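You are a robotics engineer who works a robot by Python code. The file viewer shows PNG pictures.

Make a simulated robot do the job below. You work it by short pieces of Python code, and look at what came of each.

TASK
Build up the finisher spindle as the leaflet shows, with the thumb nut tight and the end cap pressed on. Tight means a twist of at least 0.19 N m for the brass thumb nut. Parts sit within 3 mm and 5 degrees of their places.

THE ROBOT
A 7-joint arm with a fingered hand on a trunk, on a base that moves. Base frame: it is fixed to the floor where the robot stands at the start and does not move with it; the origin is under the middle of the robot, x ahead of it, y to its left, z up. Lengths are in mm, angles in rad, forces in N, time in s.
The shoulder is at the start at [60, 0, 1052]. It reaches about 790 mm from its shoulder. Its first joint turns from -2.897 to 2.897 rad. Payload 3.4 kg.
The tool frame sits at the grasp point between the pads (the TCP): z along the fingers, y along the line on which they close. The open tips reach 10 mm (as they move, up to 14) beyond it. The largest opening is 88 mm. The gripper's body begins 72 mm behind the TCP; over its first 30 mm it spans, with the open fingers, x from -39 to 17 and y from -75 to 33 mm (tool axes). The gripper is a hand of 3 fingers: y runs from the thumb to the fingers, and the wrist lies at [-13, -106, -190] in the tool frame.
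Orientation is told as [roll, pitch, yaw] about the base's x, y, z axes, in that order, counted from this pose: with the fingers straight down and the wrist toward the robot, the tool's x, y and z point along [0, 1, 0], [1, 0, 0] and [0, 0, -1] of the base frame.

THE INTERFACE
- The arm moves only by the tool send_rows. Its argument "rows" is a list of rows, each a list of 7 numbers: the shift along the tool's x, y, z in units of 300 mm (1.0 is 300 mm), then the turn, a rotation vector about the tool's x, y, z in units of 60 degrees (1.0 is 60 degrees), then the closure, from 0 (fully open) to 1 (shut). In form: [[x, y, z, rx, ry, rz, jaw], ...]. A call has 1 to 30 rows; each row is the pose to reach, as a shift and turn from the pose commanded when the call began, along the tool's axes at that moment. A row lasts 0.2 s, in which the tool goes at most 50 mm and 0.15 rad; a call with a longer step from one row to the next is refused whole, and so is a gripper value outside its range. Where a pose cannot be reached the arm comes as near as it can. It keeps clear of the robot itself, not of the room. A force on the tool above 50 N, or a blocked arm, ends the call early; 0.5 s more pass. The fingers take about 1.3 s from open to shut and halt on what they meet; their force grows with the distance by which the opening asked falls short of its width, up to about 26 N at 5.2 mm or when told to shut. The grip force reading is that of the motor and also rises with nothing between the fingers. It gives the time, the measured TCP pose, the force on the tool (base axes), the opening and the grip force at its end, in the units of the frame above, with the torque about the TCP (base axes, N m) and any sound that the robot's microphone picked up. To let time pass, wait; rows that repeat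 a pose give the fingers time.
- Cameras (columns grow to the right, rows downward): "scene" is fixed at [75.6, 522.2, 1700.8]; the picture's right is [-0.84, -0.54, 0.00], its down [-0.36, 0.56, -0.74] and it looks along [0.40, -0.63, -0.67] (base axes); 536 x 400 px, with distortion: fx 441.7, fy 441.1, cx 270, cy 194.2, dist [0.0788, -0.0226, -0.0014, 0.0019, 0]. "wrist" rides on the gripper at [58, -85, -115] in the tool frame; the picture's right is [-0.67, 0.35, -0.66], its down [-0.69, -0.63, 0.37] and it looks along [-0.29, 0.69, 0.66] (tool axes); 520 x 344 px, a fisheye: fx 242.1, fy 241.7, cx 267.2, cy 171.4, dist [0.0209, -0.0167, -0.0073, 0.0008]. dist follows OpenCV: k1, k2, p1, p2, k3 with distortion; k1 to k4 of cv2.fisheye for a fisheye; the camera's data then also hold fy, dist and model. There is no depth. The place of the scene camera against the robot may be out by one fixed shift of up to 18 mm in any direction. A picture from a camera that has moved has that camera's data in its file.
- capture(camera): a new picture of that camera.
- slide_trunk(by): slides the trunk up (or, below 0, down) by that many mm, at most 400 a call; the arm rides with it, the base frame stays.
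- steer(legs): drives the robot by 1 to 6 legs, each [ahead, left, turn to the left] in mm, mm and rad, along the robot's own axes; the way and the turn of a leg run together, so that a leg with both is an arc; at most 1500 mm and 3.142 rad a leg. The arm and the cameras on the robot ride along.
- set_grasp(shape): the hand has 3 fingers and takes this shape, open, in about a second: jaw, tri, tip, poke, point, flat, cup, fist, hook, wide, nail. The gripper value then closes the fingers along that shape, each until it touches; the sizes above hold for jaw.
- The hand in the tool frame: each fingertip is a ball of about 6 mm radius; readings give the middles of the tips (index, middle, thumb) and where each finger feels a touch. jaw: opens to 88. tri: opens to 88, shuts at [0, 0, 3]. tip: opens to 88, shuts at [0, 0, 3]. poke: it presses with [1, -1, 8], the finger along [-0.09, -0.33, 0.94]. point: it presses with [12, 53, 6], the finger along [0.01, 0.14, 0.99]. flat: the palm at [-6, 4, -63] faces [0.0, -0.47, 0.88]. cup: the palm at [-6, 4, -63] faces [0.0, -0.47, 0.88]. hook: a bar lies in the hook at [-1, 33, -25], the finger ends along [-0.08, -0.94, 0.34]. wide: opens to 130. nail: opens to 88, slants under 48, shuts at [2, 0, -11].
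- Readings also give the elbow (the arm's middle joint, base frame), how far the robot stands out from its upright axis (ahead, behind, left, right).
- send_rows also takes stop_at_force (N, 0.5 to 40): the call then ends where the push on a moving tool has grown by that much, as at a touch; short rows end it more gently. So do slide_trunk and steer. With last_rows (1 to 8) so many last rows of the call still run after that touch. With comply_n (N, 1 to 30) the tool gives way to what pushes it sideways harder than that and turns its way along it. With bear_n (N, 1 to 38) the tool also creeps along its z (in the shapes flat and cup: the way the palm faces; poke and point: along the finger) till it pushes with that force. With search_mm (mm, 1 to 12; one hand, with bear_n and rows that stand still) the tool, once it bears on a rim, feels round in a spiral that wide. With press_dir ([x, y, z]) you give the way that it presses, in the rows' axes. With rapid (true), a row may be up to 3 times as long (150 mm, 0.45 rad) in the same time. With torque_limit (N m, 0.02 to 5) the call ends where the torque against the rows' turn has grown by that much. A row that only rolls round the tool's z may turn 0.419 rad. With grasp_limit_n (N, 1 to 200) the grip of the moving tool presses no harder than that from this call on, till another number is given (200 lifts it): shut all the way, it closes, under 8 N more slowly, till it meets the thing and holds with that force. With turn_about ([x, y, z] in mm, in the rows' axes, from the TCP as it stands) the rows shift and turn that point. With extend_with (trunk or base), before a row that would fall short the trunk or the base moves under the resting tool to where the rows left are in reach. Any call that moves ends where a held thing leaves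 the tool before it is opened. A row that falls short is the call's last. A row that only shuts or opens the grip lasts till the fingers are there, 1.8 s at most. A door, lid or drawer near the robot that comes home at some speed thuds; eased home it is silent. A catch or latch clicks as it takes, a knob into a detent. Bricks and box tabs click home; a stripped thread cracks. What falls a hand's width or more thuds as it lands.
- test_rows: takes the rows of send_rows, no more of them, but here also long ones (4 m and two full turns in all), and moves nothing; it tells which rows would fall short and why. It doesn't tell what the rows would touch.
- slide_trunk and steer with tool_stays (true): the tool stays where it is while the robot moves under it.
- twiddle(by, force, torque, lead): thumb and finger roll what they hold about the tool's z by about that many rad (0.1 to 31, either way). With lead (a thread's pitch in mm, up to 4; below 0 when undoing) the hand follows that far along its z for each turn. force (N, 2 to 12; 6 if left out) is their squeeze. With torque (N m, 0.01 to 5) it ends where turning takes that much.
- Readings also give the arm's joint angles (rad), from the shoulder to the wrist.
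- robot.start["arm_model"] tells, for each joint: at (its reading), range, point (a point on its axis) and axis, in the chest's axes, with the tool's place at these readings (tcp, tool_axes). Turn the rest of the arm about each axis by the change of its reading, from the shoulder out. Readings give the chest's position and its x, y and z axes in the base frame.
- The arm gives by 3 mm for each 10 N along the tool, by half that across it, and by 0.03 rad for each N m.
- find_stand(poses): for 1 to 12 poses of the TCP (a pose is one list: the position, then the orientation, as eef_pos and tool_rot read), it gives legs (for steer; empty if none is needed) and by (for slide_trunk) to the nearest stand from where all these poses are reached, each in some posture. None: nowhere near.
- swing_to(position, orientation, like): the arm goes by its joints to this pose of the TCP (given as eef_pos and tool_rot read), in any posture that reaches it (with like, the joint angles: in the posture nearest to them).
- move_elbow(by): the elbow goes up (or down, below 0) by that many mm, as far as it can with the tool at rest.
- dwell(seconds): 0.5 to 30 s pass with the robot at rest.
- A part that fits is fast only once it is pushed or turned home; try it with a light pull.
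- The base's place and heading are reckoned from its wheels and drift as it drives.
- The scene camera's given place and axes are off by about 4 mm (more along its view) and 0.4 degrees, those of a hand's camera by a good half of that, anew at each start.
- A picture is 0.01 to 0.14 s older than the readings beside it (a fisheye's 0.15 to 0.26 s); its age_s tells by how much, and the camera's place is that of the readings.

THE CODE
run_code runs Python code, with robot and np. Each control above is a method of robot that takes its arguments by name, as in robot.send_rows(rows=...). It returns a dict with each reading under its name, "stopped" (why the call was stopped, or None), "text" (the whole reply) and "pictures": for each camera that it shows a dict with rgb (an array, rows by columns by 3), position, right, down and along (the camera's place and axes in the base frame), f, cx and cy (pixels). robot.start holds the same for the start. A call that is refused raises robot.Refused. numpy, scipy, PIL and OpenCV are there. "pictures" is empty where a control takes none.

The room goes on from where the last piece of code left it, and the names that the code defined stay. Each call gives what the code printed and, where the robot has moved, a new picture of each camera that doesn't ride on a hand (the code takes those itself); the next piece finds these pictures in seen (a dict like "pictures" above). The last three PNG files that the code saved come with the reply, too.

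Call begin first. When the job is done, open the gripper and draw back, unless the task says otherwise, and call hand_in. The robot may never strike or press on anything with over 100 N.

Request:
begin()

```text
The code runs in /workdir/runs/start0.
time: 0.0
eef_pos: [109.8, -388.6, 1147.2]
tool_rot: [-0.001, -0.001, -0.001]
contact_force: [0.0, 0.5, 0.2]
torque: [0.02, 0.02, -0.02]
width: 87.4
grasp_force: 0.1
shape: jaw
fingertips: [[4.2, 49.5, 2.0], [-9.1, 49.1, 3.5], [0.8, -50.2, 1.4]]
joint angles: [2.049, 0.255, 0.429, 1.316, 0.541, 1.627, -1.609]
elbow: [28.5, -93.0, 1296.5]
trunk travel left (down, up): [-525.0, 65.0]
robot x, y, heading: [3.2, 0.8, -0.0]
stands out: [245.0, 245.0, 237.0, 437.0]
chest position: [-1.4, -0.1, 1052.4]
chest axes: [[1.0, 0.0, 0.001], [0.0, 1.0, 0.0001], [-0.001, -0.0001, 1.0]]
at 0 s; pictures: scene
```

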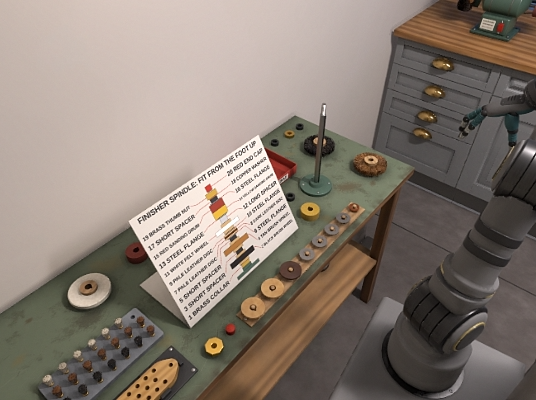

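```python
import cv2, os, json, time
from PIL import Image
print(os.getcwd())
print({k:(v if k!='pictures' else None) for k,v in robot.start.items()})
p=robot.start['pictures']['scene']
print({k:v for k,v in p.items() if k!='rgb'})
im=Image.fromarray(p['rgb']); im.resize((536*3,400*3),Image.LANCZOS).save('s0.png')
r=robot.capture(camera='wrist')
w=r['pictures']['wrist']
print({k:v for k,v in w.items() if k!='rgb'})
Image.fromarray(w['rgb']).resize((1040,688),Image.LANCZOS).save('w0.png')
```

```text
/workdir/runs/start0
{'stopped': None, 'text': 'time: 0.0\neef_pos: [109.8, -388.6, 1147.2]\ntool_rot: [-0.001, -0.001, -0.001]\ncontact_force: [0.0, 0.5, 0.2]\ntorque: [0.02, 0.02, -0.02]\nwidth: 87.4\ngrasp_force: 0.1\nshape: jaw\nfingertips: [[4.2, 49.5, 2.0], [-9.1, 49.1, 3.5], [0.8, -50.2, 1.4]]\njoint angles: [2.049, 0.255, 0.429, 1.316, 0.541, 1.627, -1.609]\nelbow: [28.5, -93.0, 1296.5]\ntrunk travel left (down, up): [-525.0, 65.0]\nrobot x, y, heading: [3.2, 0.8, -0.0]\nstands out: [245.0, 245.0, 237.0, 437.0]\nchest position: [-1.4, -0.1, 1052.4]\nchest axes: [[1.0, 0.0, 0.001], [0.0, 1.0, 0.0001], [-0.001, -0.0001, 1.0]]', 'time': 0.0, 'eef_pos': [109.8, -388.6, 1147.2], 'tool_rot': [-0.001, -0.001, -0.001], 'contact_force': [0.0, 0.5, 0.2], 'torque': [0.02, 0.02, -0.02], 'width': 87.4, 'grasp_force': 0.1, 'shape': 'jaw', 'fingertips': [[4.2, 49.5, 2.0], [-9.1, 49.1, 3.5], [0.8, -50.2, 1.4]], 'joint angles': [2.049, 0.255, 0.429, 1.316, 0.541, 1.627, -1.609], 'elbow': [28.5, -93.0, 1296.5], 'trunk travel left (down, up)': [-525.0, 65.0], 'robot x, y, heading': [3.2, 0.8, -0.0], 'stands out': [245.0, 245.0, 237.0, 437.0], 'chest position': [-1.4, -0.1, 1052.4], 'chest axes': [[1.0, 0.0, 0.001], [0.0, 1.0, 0.0001], [-0.001, -0.0001, 1.0]], 'pictures': None, 'arm_model':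 {'at': [2.04884, 0.25482, 0.42918, 1.31615, 0.54035, 1.62647, -1.60832], 'range': [[-2.86234, 2.86234], [-1.46608, 2.05949], [-2.56563, 2.56563], [0.03491, 2.56563], [-2.86234, 2.86234], [-2.00713, 2.00713], [-3.00197, 3.00197]], 'point': [[60.9, 0.1, -153.2], [61.1, 0.1, 0.3], [52.1, -17.4, 75.9], [29.9, -91.5, 244.5], [20.1, -189.7, 280.7], [6.7, -400.4, 285.4], [48.8, -400.4, 229.4]], 'axis': [[-0.001, -0.0001, -1.0], [0.8879, -0.46, -0.0008], [-0.115, -0.2237, 0.9678], [0.9927, -0.0608, 0.1039], [-0.0634, -0.9977, 0.0221], [0.7987, -0.0375, 0.6006], [0.601, -0.0002, -0.7992]], 'slides': [False, False, False, False, False, False, False], 'tcp': [112.4, -387.8, 95.4], 'tool_axes': [[0.0, 1.0, -0.0002], [1.0, 0.0, -0.001], [-0.001, -0.0002, -1.0]]}}
{'position': array([  75.6,  522.2, 1700.8]), 'right': array([-0.8426, -0.5386,  0.    ]), 'down': array([-0.3603,  0.5636, -0.7433]), 'along': array([ 0.4003, -0.6263, -0.6689]), 'f': 441.7, 'cx': 270.0, 'cy': 194.2, 'fy': 441.1, 'dist': array([ 0.0788, -0.0226, -0.0014,  0.0019,  0.    ]), 'model': 'radial', 'age_s': 0.03}
{'position': array([  24.2, -329.9, 1259.5]), 'right': array([ 0.3481, -0.6687,  0.6571]), 'down': array([-0.6279, -0.6868, -0.3662]), 'along': array([ 0.6961, -0.2851, -0.6589]), 'f': 242.1, 'cx': 267.2, 'cy': 171.4, 'fy': 241.7, 'dist': array([ 0.0209, -0.0167, -0.0073,  0.0008]), 'model': 'fisheye', 'age_s': 0.189}
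at 0 s; pictures: s0.png, w0.png
```

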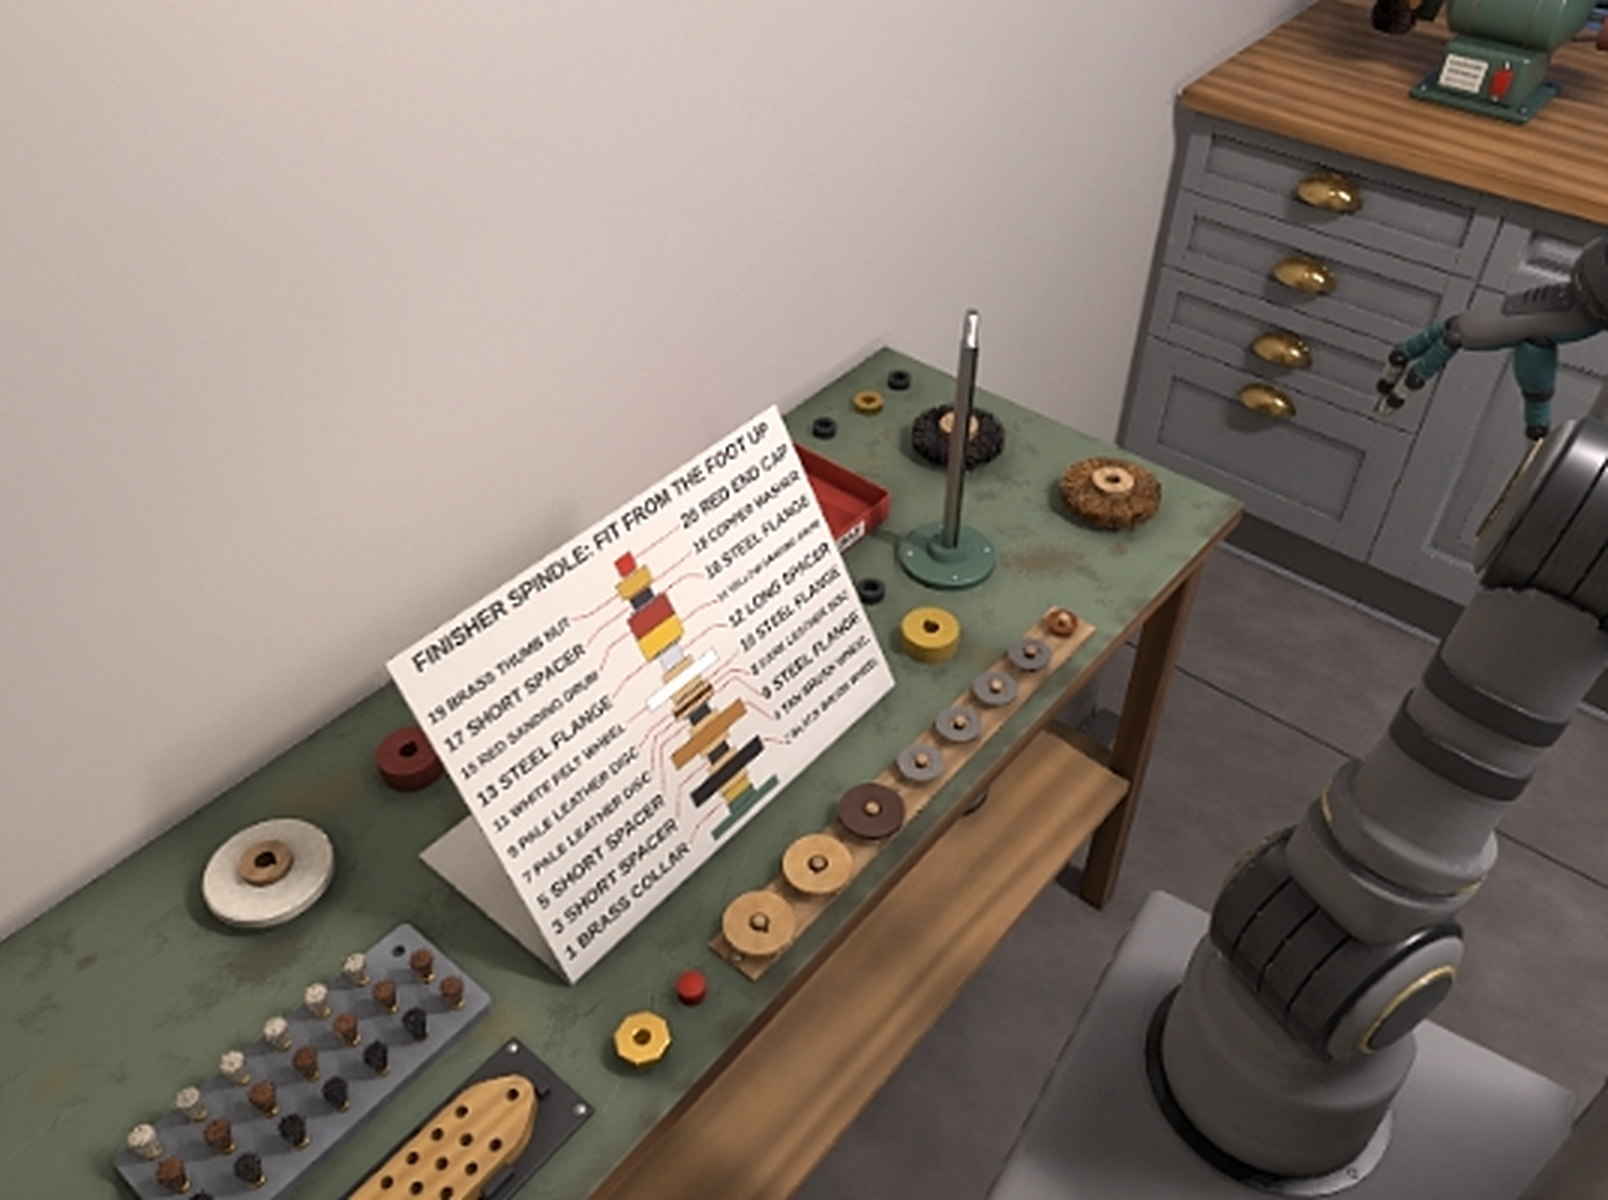

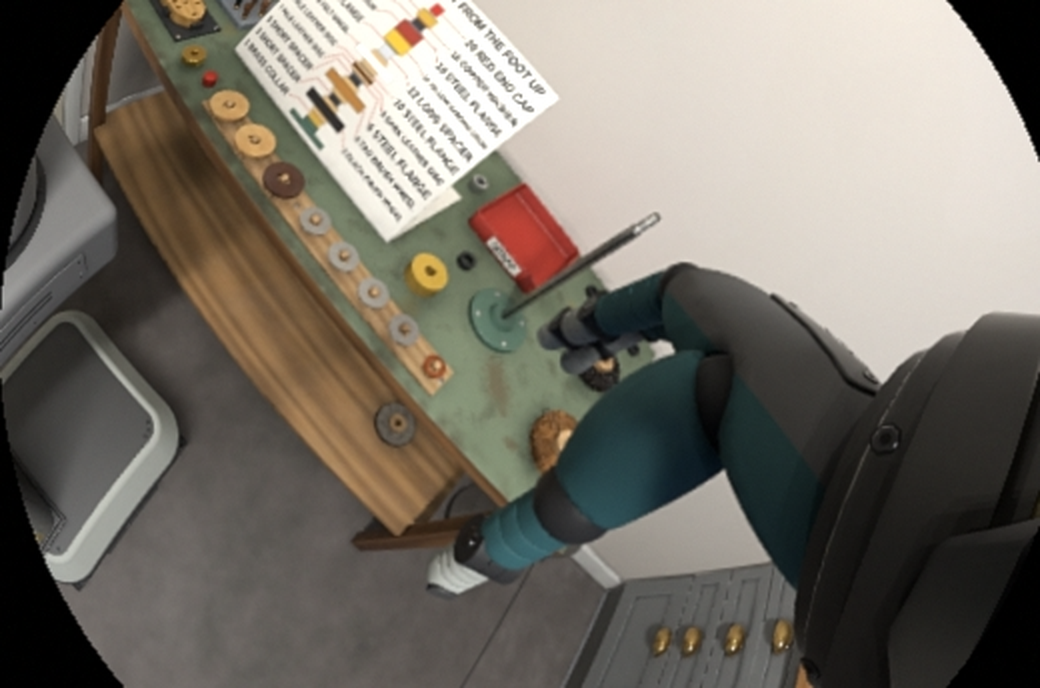

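```python
from scipy.spatial.transform import Rotation as Rot
from scipy.optimize import least_squares
np.set_printoptions(precision=2,suppress=True,linewidth=160)
R0=np.array([[0,1,0],[1,0,0],[0,0,-1.]]).T
def rpy2R(rpy): return Rot.from_euler('xyz',rpy).as_matrix()@R0
def R2rpy(R): return Rot.from_matrix(R@R0.T).as_euler('xyz')
def camR(p):
    M=np.array([p['right'],p['down'],p['along']],float).T
    u,s,vt=np.linalg.svd(M); return u@vt
def Kof(p): return np.array([[p['f'],0,p['cx']],[0,p.get('fy',p['f']),p['cy']],[0,0,1.]])
def ray(p,uv):
    uv=np.array(uv,float).reshape(-1,1,2)
    if p['model']=='fisheye': n=cv2.fisheye.undistortPoints(uv,Kof(p),np.array(p['dist'],float))
    else: n=cv2.undistortPoints(uv,Kof(p),np.array(p['dist'],float))
    n=n.reshape(-1,2); d=np.c_[n,np.ones(len(n))]@camR(p).T
    d/=np.linalg.norm(d,axis=1)[:,None]
    return d if len(d)>1 else d[0]
def proj(p,X):
    X=np.array(X,float); one=X.ndim==1; X=X.reshape(-1,3)
    c=(X-p['position'])@camR(p)
    if p['model']=='fisheye':
        r=np.hypot(c[:,0],c[:,1]); th=np.arctan2(r,c[:,2]); k=p['dist']
        td=th*(1+k[0]*th**2+k[1]*th**4+k[2]*th**6+k[3]*th**8); s=td/np.maximum(r,1e-9)
        uv=np.c_[p['f']*c[:,0]*s+p['cx'],p['fy']*c[:,1]*s+p['cy']]
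    else:
        uv=cv2.projectPoints(c.reshape(-1,1,3),np.zeros(3),np.zeros(3),Kof(p),np.array(p['dist'],float))[0].reshape(-1,2)
    return uv[0] if one else uv
def onz(p,uv,z):
    d=ray(p,uv); o=np.array(p['position'],float)
    if d.ndim==1: return o+d*(z-o[2])/d[2]
    return o+d*((z-o[2])/d[:,2])[:,None]
def tri(obs):
    A=np.zeros((3,3));b=np.zeros(3)
    for p,uv in obs:
        d=ray(p,uv);M=np.eye(3)-np.outer(d,d);A+=M;b+=M@p['position']
    X=np.linalg.solve(A,b)
    return X,[np.round(proj(p,X)-np.array(uv),1).tolist() for p,uv in obs]
S0=robot.start['pictures']['scene']; W0=w
def s3(u,v): return ((u+.5)/3-.5,(v+.5)/3-.5)
def w2(u,v): return ((u+.5)/2-.5,(v+.5)/2-.5)
for n,a,b in [('top',(972,314),(657,217)),('copper',(1062,621),(434,366)),('fl',(1030,652),(403,328)),('dark',(871,806),(284,180)),('pale',(759,921),(229,104)),('cap',(691,984),(210,78)),('nut',(642,1036),(194,54)),('yellow',(931,627),(429,271)),('leaflet corner',(894,685),(388,240)),('leaflet top',(777,405),(558,97)),('leaflet l',(573,982),(236,47))]:
    print(n,tri([(S0,s3(*a)),(W0,w2(*b))]))
```

```text
top (array([ 536.51, -477.04, 1055.28]), [[-0.1, 0.8], [0.9, -0.2]])
copper (array([ 385.38, -437.86,  767.64]), [[0.5, 0.9], [1.1, -0.5]])
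fl (array([ 391.7 , -375.95,  771.8 ]), [[0.5, 1.0], [1.1, -0.6]])
dark (array([ 425.27, -127.16,  769.74]), [[0.9, 1.5], [1.5, -0.8]])
pale (array([443.05,  22.83, 770.37]), [[0.7, 1.2], [1.1, -0.5]])
cap (array([460.  ,  93.27, 758.74]), [[0.9, 1.4], [1.2, -0.6]])
nut (array([463.4 , 150.64, 763.82]), [[0.8, 1.4], [1.1, -0.5]])
yellow (array([ 489.32, -350.86,  775.55]), [[0.4, 1.0], [1.1, -0.5]])
leaflet corner (array([ 490.45, -278.8 ,  756.86]), [[0.2, 0.4], [0.4, -0.2]])
leaflet top (array([ 634.4 , -295.71, 1021.15]), [[0.1, 1.2], [1.2, -0.3]])
leaflet l (array([542.67, 140.06, 756.37]), [[0.5, 0.9], [0.7, -0.3]])
at 0 s; pictures: none, as the robot has not moved
```

```python
def ortho(p,z,x0,x1,y0,y1,s=1.0,grid=50):
    # image: up = +x, left = +y
    xs=np.arange(x1,x0,-1/s); ys=np.arange(y1,y0,-1/s)
    Xg,Yg=np.meshgrid(xs,ys,indexing='ij')
    uv=proj(p,np.c_[Xg.ravel(),Yg.ravel(),np.full(Xg.size,z)]).reshape(*Xg.shape,2).astype(np.float32)
    im=cv2.remap(p['rgb'],uv[...,0],uv[...,1],cv2.INTER_CUBIC)
    im=np.ascontiguousarray(im)
    if grid:
        for x in np.arange(np.ceil(x0/grid)*grid,x1,grid):
            r=int(round((x1-x)*s)); cv2.line(im,(0,r),(12,r),(0,255,255),1); cv2.putText(im,'%d'%x,(14,r+4),0,0.4,(0,255,255),1)
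            for y in np.arange(np.ceil(y0/grid)*grid,y1,grid):
                c=int(round((y1-y)*s)); cv2.circle(im,(c,r),1,(0,255,255),-1)
        for y in np.arange(np.ceil(y0/grid)*grid,y1,grid):
            c=int(round((y1-y)*s)); cv2.line(im,(c,0),(c,12),(0,255,255),1); cv2.putText(im,'%d'%y,(c-14,24),0,0.4,(0,255,255),1)
    return im
def save(im,name): Image.fromarray(im).save(name)
save(ortho(S0,760,250,950,-850,550,1.1),'o0.png')
save(ortho(W0,760,250,950,-850,550,1.1),'o1.png')
```

```text
at 0 s; pictures: o0.png, o1.png
```

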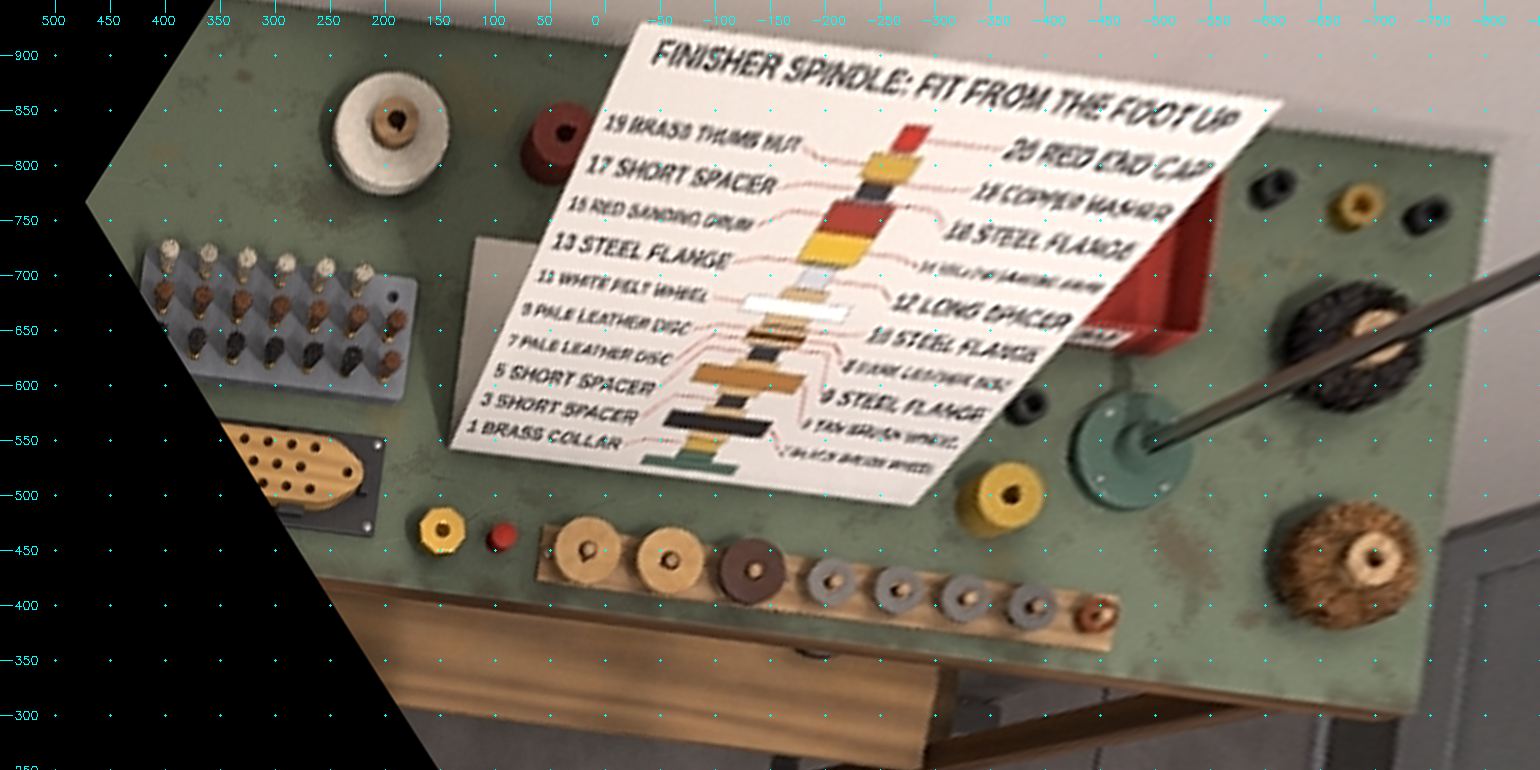

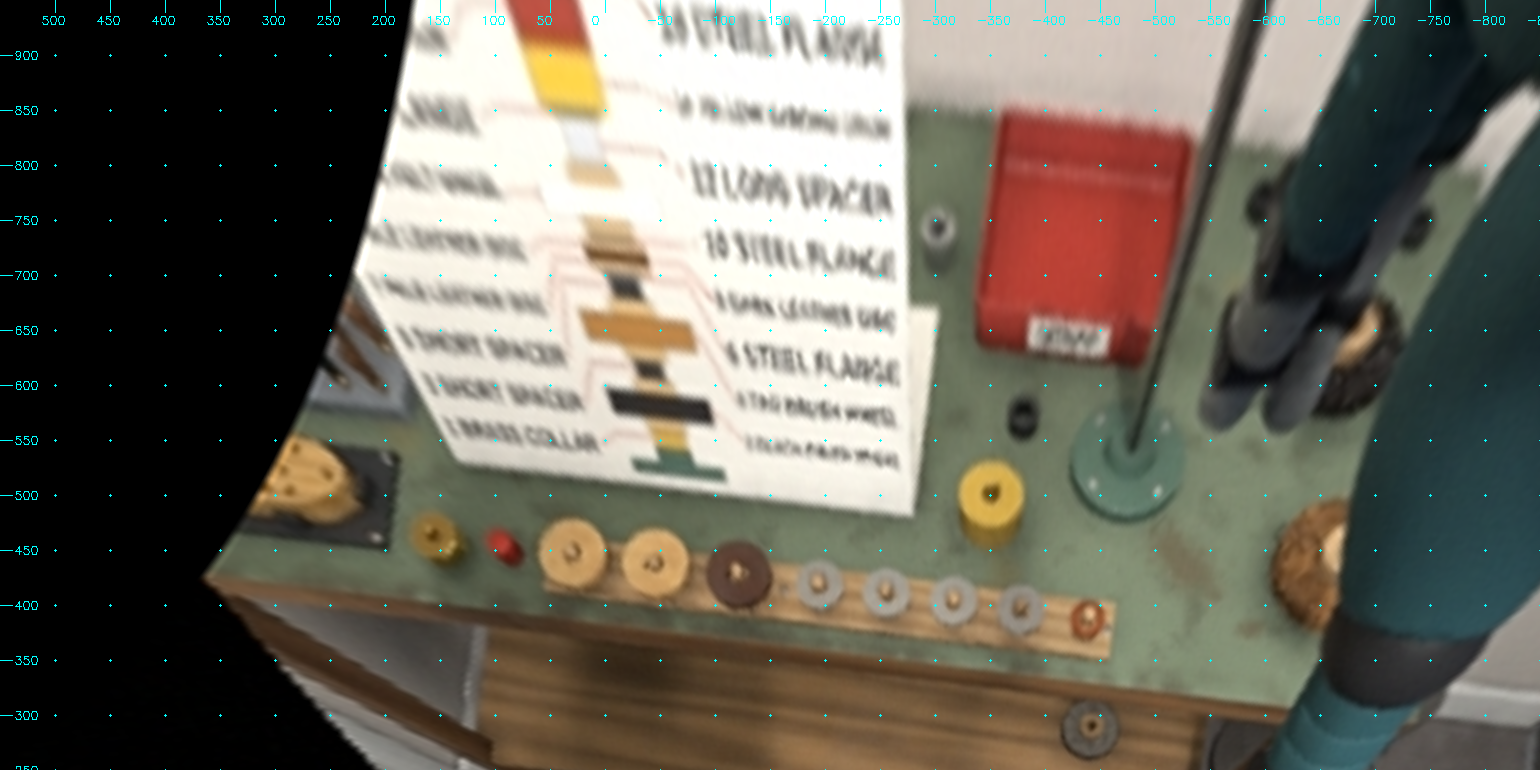

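```python
import pickle
class G: pass
g=G(); g.jaw=0.0; g.last=robot.start; g.shots=[]
def upd(r):
    if r is not None and 'eef_pos' in r: g.last=r
    return r
def P(): return np.array(g.last['eef_pos'],float)
def Rm(): return rpy2R(g.last['tool_rot'])
def brief(r=None):
    r=r or g.last
    print('t',r['time'],'pos',r['eef_pos'],'rot',r['tool_rot'],'F',r['contact_force'],'T',r['torque'],'w',r['width'],'gf',r['grasp_force'],'stop',r['stopped'])
def mkrows(pos,R,jaw=None,step=35.,astep=0.11,p0=None,Rs=None,nmin=1,smooth=True):
    p0=P() if p0 is None else p0; Rs=Rm() if Rs is None else Rs
    jaw=g.jaw if jaw is None else jaw
    d=Rs.T@(np.array(pos,float)-p0); rv=Rot.from_matrix(Rs.T@R).as_rotvec()
    n=max(nmin,int(np.ceil(np.linalg.norm(d)/step)),int(np.ceil(np.linalg.norm(rv)/astep)))
    return [[*(d*k/n/300),*(rv*k/n/(np.pi/3)),jaw] for k in range(1,n+1)]
def fl(rows): return [[float(x) for x in r] for r in rows]
def test(pos,R):
    rows=mkrows(pos,R,step=60,astep=0.2)
    if len(rows)>30: rows=mkrows(pos,R,step=200,astep=0.4)
    r=robot.test_rows(rows=fl(rows)); return r['text']
def go(pos=None,R=None,jaw=None,step=35.,astep=0.11,quiet=False,**kw):
    pos=P() if pos is None else np.array(pos,float); R=Rm() if R is None else R
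    if jaw is not None: g.jaw=jaw
    for it in range(6):
        rows=mkrows(pos,R,step=step,astep=astep)
        r=upd(robot.send_rows(rows=fl(rows[:30]),**kw))
        if r['stopped'] or len(rows)<=30: break
    if not quiet or r['stopped']: brief(r)
    return r
def snap(name=None,scale=2,cam='wrist'):
    r=robot.capture(camera=cam); p=r['pictures'][cam]
    if 'eef_pos' in r: upd(r)
    p=dict(p); p['tcp']=P(); p['R']=Rm(); p['base']=g.last.get('robot x, y, heading'); p['id']=len(g.shots); p['tips']=g.last.get('fingertips')
    g.shots.append(p)
    if name: Image.fromarray(p['rgb']).resize((p['rgb'].shape[1]*scale,p['rgb'].shape[0]*scale),Image.LANCZOS).save(name)
    return p
r=robot.capture(camera='wrist'); print(r.keys()); print(r['text'])
print(test([400,-100,1050],rpy2R([0,0,0.3])))
print(test([400,-380,1000],rpy2R([0,0,0.0])))
print(test([535,-478,1100],rpy2R([0,0,-0.7])))
```

```text
dict_keys(['stopped', 'text', 'taken', 'pictures'])
taken
every row is in reach
fingertips at the last pose, as now bent (base frame): [[446.0, -80.0, 1048.0], [451.0, -93.0, 1047.0], [353.0, -114.0, 1049.0]]
every row is in reach
fingertips at the last pose, as now bent (base frame): [[450.0, -374.0, 998.0], [451.0, -388.0, 997.0], [351.0, -379.0, 999.0]]
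would fall short: row 7, 8 (row 7: the arm is stretched; short by 13.0 mm and 0.017 rad; no clear posture reaches the last pose from here; it does with the base 71.0 mm ahead and -71.0 to the left; it does with the tool turned by [-0.332, -0.401, 0.0] rad about the base axes; with extend_with the robot looks for a place from which the rows are in reach)
fingertips at the last pose, as now bent (base frame): [[577.0, -504.0, 1097.0], [569.0, -516.0, 1096.0], [498.0, -445.0, 1099.0]]
at 0 s; pictures: scene
```

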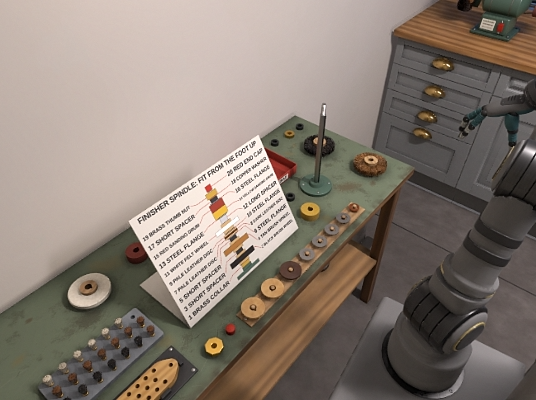

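```python
go([400,-400,1080],rpy2R([0,0,0.0])); a=snap('a.png')
go([430,-100,960],rpy2R([0,-0.3,0.35])); b=snap('b.png',3)
print(g.last['text'])
```

```text
t 2.5 pos [402.1, -400.0, 1079.3] rot [-0.001, 0.001, -0.001] F [0.0, 0.2, -0.2] T [0.01, 0.01, 0.02] w 87.5 gf 0.0 stop None
t 5.0 pos [428.3, -97.0, 961.3] rot [0.0, -0.299, 0.35] F [0.5, -0.1, 0.1] T [0.0, 0.02, -0.04] w 87.5 gf 0.0 stop None
time: 5.0
eef_pos: [428.3, -97.0, 961.3]
tool_rot: [0.0, -0.299, 0.35]
contact_force: [0.5, -0.1, 0.1]
torque: [0.0, 0.02, -0.04]
width: 87.5
grasp_force: 0.0
shape: jaw
fingertips: [[4.2, 49.5, 2.0], [-9.1, 49.1, 3.5], [0.8, -50.2, 1.4]]
joint angles: [1.555, 0.033, 0.932, 2.356, 1.435, 0.723, -2.124]
elbow: [85.4, -28.7, 1312.3]
joints allow a turn about the tool's z of: [6.283, -3.316]
trunk travel left (down, up): [-525.0, 65.0]
robot x, y, heading: [3.2, 0.8, -0.0]
stands out: [489.0, 245.0, 238.0, 237.0]
chest position: [-0.3, 0.3, 1052.1]
chest axes: [[1.0, 0.0, 0.0005], [0.0, 1.0, -0.0003], [-0.0005, 0.0003, 1.0]]
at 5 s; pictures: scene, a.png, b.png
```

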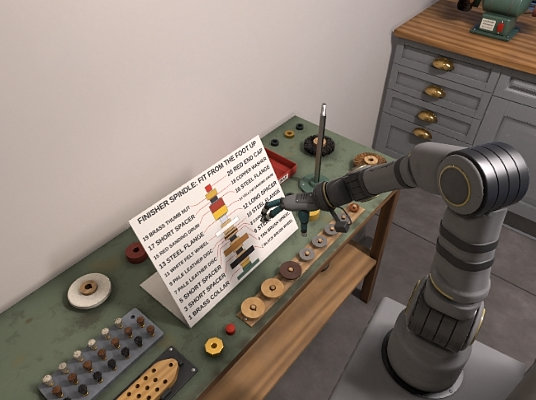

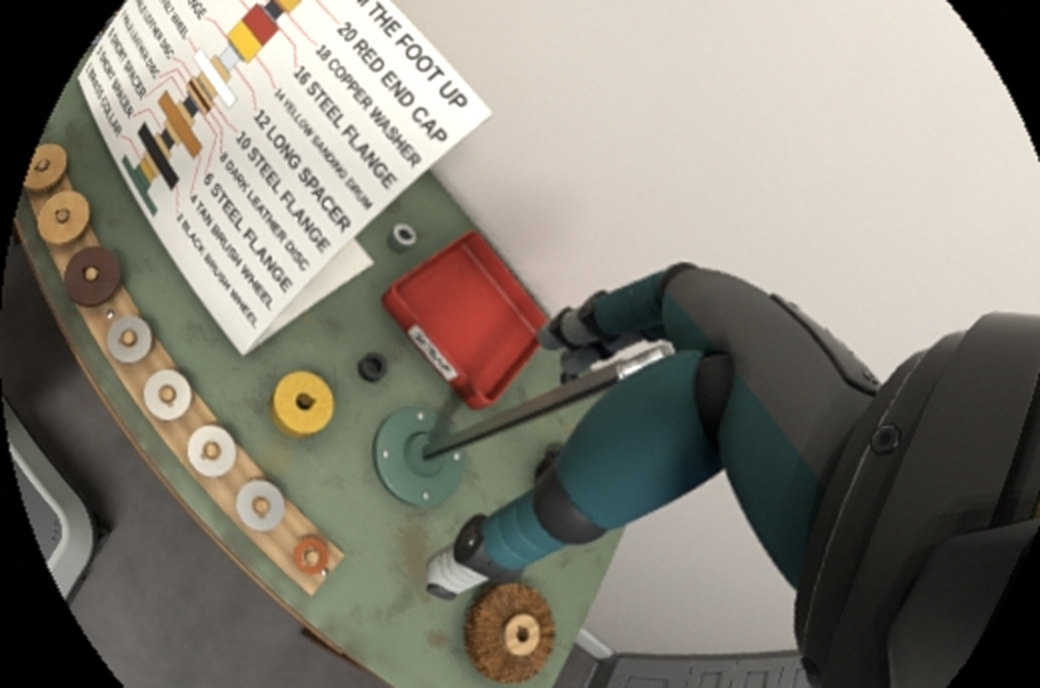

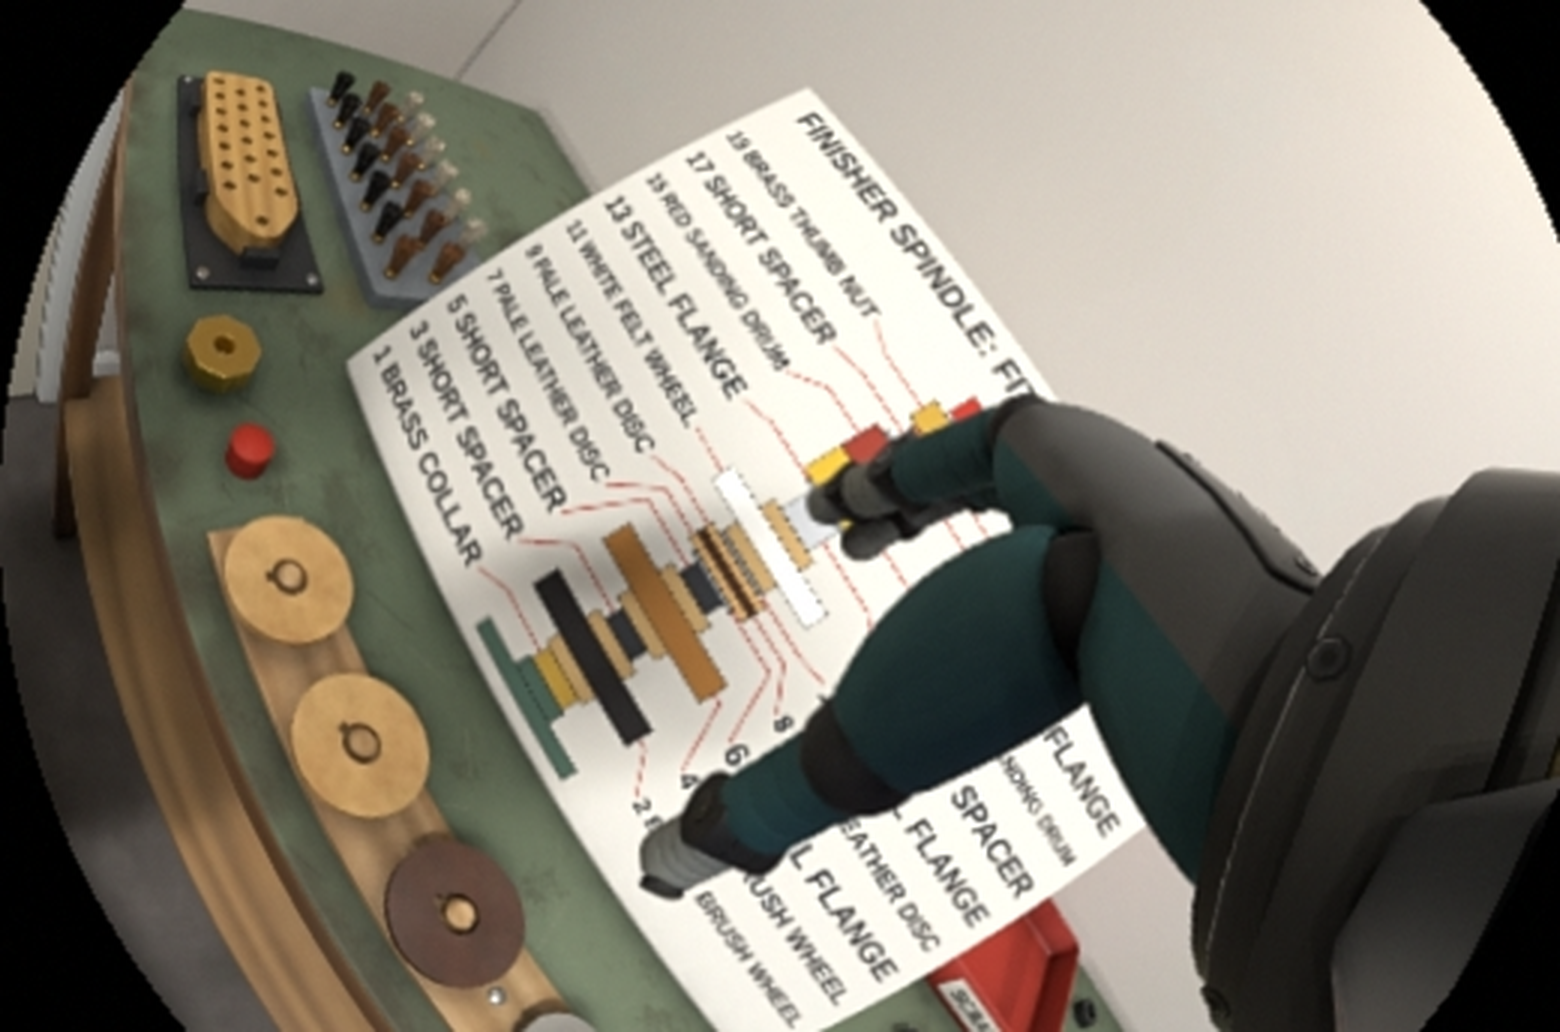

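```python
go([470,-200,960],rpy2R([0,-0.3,0.35])); c=snap('a.png',3)
def planeview(p,o,ex,ey,w,h,s):
    U,V=np.meshgrid(np.arange(0,w,1/s),np.arange(0,h,1/s))
    X=np.array(o)+U.reshape(-1,1)*ex+V.reshape(-1,1)*ey
    uv=proj(p,X).reshape(*U.shape,2).astype(np.float32)
    return cv2.remap(p['rgb'],uv[...,0],uv[...,1],cv2.INTER_CUBIC)
def x3(u,v): return ((u+.5)/3-.5,(v+.5)/3-.5)
BL,_=tri([(b,x3(346,364)),(W0,w2(236,47)),(S0,s3(573,982))]); print(BL,_)
TL,_=tri([(b,x3(808,87)),(S0,s3(386,664))]); print(TL,_)
TR,_=tri([(a,w2(492,113)),(W0,w2(558,97)),(S0,s3(777,405))]); print(TR,_)
BR,_=tri([(a,w2(245,354)),(W0,w2(388,240)),(S0,s3(894,685))]); print(BR,_)
ex=(TR-TL+BR-BL); ex/=np.linalg.norm(ex); ey=(BL-TL+BR-TR); ey/=np.linalg.norm(ey)
save(planeview(c,TL-10*ex-10*ey,ex,ey,440,330,3.2),'b.png')
```

```text
t 7.1 pos [469.5, -201.7, 960.6] rot [0.001, -0.299, 0.35] F [0.2, -0.7, -0.3] T [-0.02, 0.02, 0.01] w 87.5 gf 0.0 stop None
[541.67 140.9  757.89] [[0.4, 1.0], [0.4, -0.7], [0.5, 1.0]]
[ 689.39  123.57 1023.1 ] [[0.3, 0.0], [-0.0, 0.2]]
[ 635.38 -296.92 1020.46] [[-0.6, -0.6], [1.4, 0.1], [0.0, 1.1]]
[ 490.8  -280.03  755.64] [[-0.3, -0.8], [0.6, 0.3], [0.3, 0.4]]
at 7 s; pictures: scene, a.png, b.png
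```

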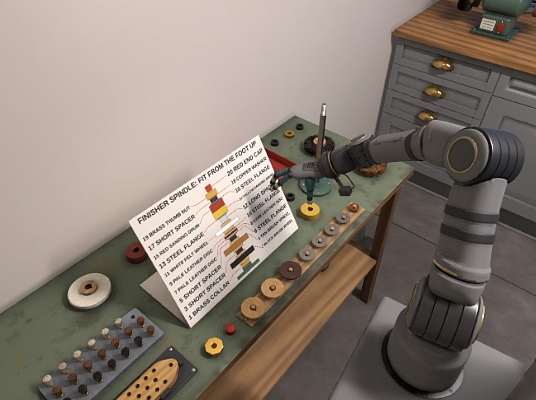

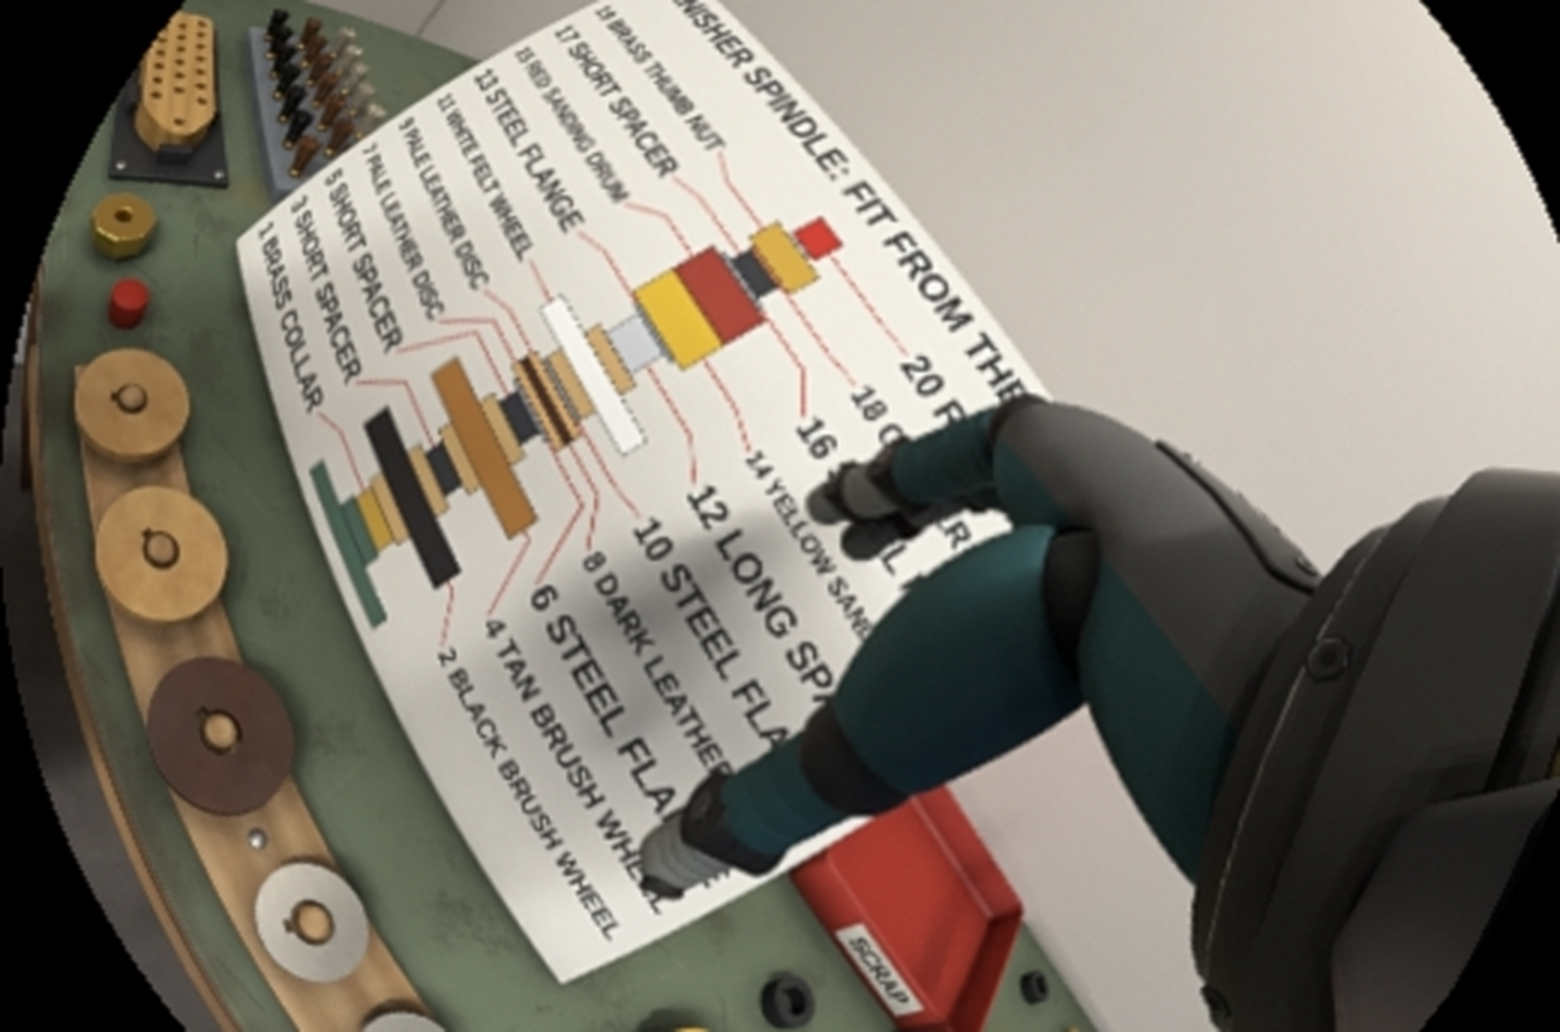

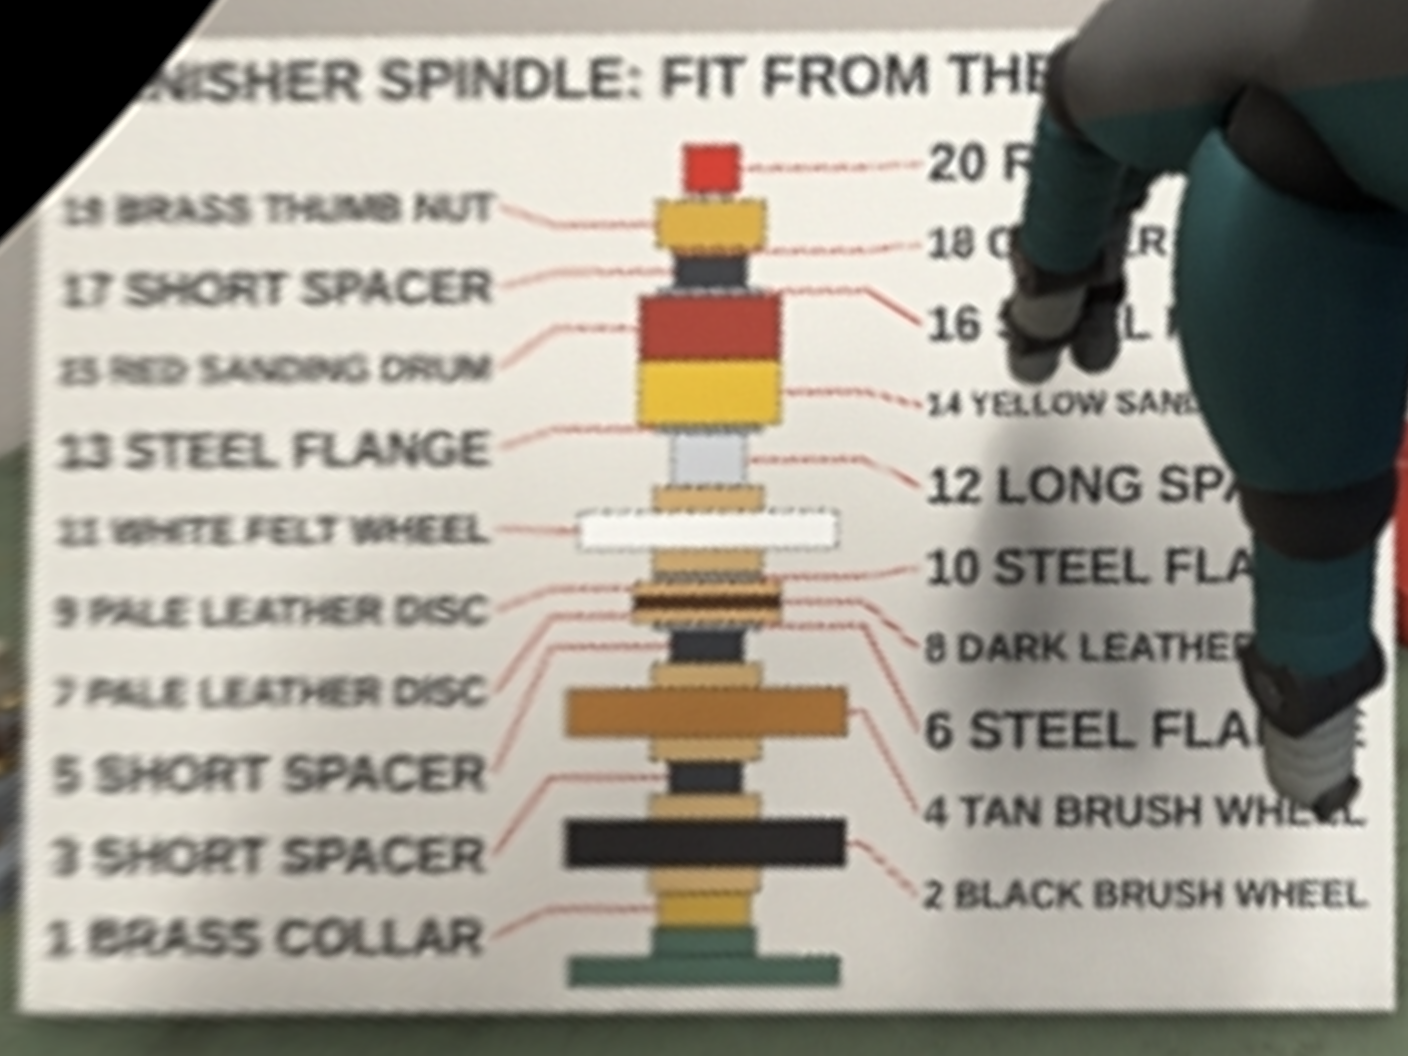

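```python
print('cab floor',onz(S0,s3(1230,560),0),onz(S0,s3(1460,660),0),onz(S0,s3(1600,715),0))
print('cab top',[onz(S0,s3(*q),900) for q in [(1182,95),(1600,210)]])
print('knobs',tri([(S0,s3(1328,192)),(W0,w2(783,636))]),tri([(S0,s3(1267,400)),(W0,w2(661,641))]))
print('bench',[onz(S0,s3(*q),756) for q in [(1242,505),(885,347),(590,1195),(0,940)]])
print('leg',onz(S0,s3(1100,905),0))
go([400,-330,1080],rpy2R([0,0,0.0]))
go([330,-400,1080],rpy2R([0,0.0,-1.2])); d=snap('a.png',2)
print(g.last['text'])
```

```text
cab floor [  445.63 -1565.06     0.  ] [   16.13 -1517.13     0.  ] [ -206.48 -1505.43     0.  ]
cab top [array([  676.01, -1440.21,   900.  ]), array([   97.82, -1353.01,   900.  ])]
knobs (array([  457.1 , -1558.81,   754.1 ]), [[0.1, -0.1], [-0.1, -0.0]]) (array([  453.96, -1540.16,   376.75]), [[0.1, 0.8], [0.7, -0.2]])
bench [array([ 302.52, -736.11,  756.  ]), array([ 811.11, -810.25,  756.  ]), array([427.32, 258.71, 756.  ]), array([959.44, 351.11, 756.  ])]
leg [ 339.04 -694.78   -0.  ]
t 8.8 pos [400.6, -329.3, 1079.1] rot [0.001, -0.009, 0.001] F [0.4, -0.3, -0.4] T [0.01, 0.01, 0.02] w 87.5 gf 0.1 stop None
t 11.6 pos [329.4, -401.4, 1081.3] rot [-0.008, 0.003, -1.203] F [0.5, 0.2, -0.2] T [0.0, -0.01, 0.03] w 87.5 gf 0.1 stop None
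time: 11.6
eef_pos: [329.4, -401.4, 1081.3]
tool_rot: [-0.008, 0.003, -1.203]
contact_force: [0.5, 0.2, -0.2]
torque: [0.0, -0.01, 0.03]
width: 87.5
grasp_force: 0.1
shape: jaw
fingertips: [[4.2, 49.5, 2.0], [-9.1, 49.1, 3.5], [0.8, -50.2, 1.4]]
joint angles: [1.105, 0.136, 0.178, 1.66, -0.283, 0.745, 0.412]
elbow: [95.1, -55.1, 1305.4]
joints allow a turn about the tool's z of: [1.745, -1.92]
trunk travel left (down, up): [-525.0, 65.0]
robot x, y, heading: [3.2, 0.8, -0.0]
stands out: [368.0, 245.0, 238.0, 466.0]
chest position: [-0.3, 0.1, 1052.5]
chest axes: [[1.0, 0.0, 0.0006], [0.0, 1.0, -0.0001], [-0.0006, 0.0001, 1.0]]
at 12 s; pictures: scene, a.png
```

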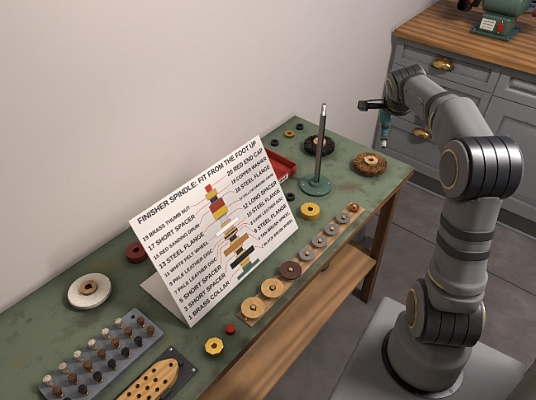

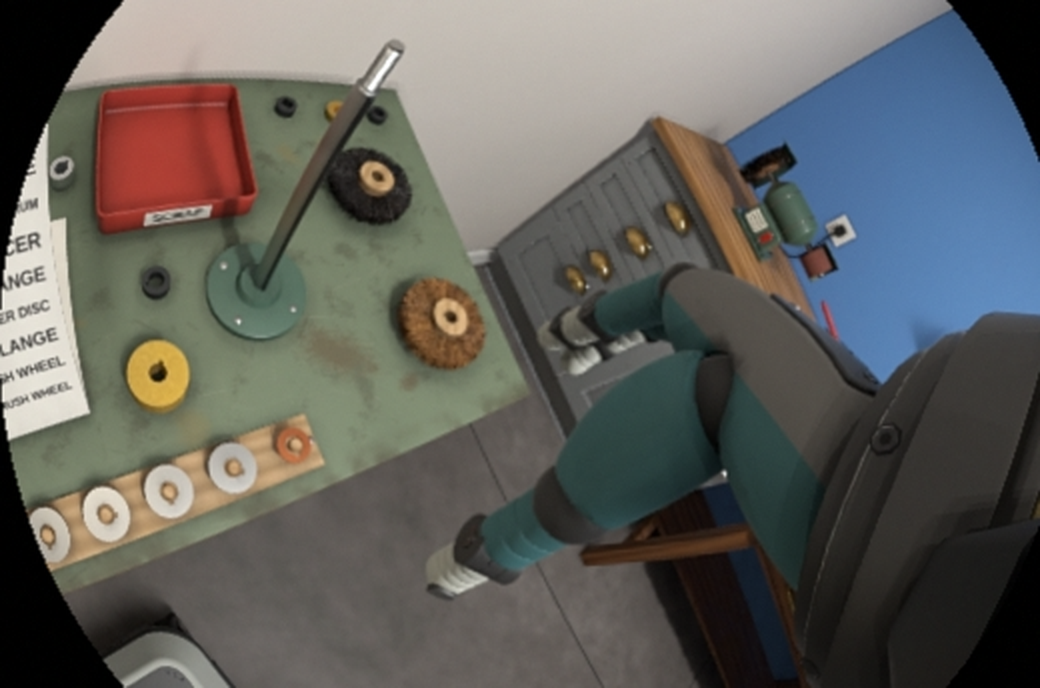

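```python
print(test([330,-150,1100],rpy2R([0,0,-0.3])))
go([330,-150,1100],rpy2R([0,0,-0.3]))
r=upd(robot.steer(legs=[[0,0,-0.125],[60,-400,0]])); print(r['text'])
e=snap('a.png',2)
```

```text
every row is in reach
fingertips at the last pose, as now bent (base frame): [[378.0, -159.0, 1097.0], [375.0, -173.0, 1096.0], [282.0, -135.0, 1098.0]]
t 14.9 pos [328.7, -149.9, 1098.0] rot [-0.002, -0.001, -0.3] F [0.3, 0.8, -0.4] T [-0.02, -0.01, -0.01] w 87.5 gf 0.0 stop None
time: 18.1
eef_pos: [317.0, -594.6, 1098.3]
tool_rot: [-0.002, 0.0, -0.423]
contact_force: [-0.5, -0.1, 1.3]
torque: [0.01, -0.01, 0.0]
width: 87.5
grasp_force: 0.0
shape: jaw
fingertips: [[4.2, 49.5, 2.0], [-9.1, 49.1, 3.5], [0.8, -50.2, 1.4]]
joint angles: [0.84, -0.527, 0.12, 2.225, 0.403, 0.873, -0.588]
elbow: [10.5, -326.4, 1293.6]
trunk travel left (down, up): [-525.0, 65.0]
robot x, y, heading: [10.2, -402.5, -0.122]
stands out: [391.0, 263.0, 274.0, 264.0]
chest position: [6.2, -404.3, 1052.1]
chest axes: [[0.9924, -0.1228, 0.0008], [0.1228, 0.9924, -0.001], [-0.0007, 0.0011, 1.0]]
at 18 s; pictures: scene, a.png
```

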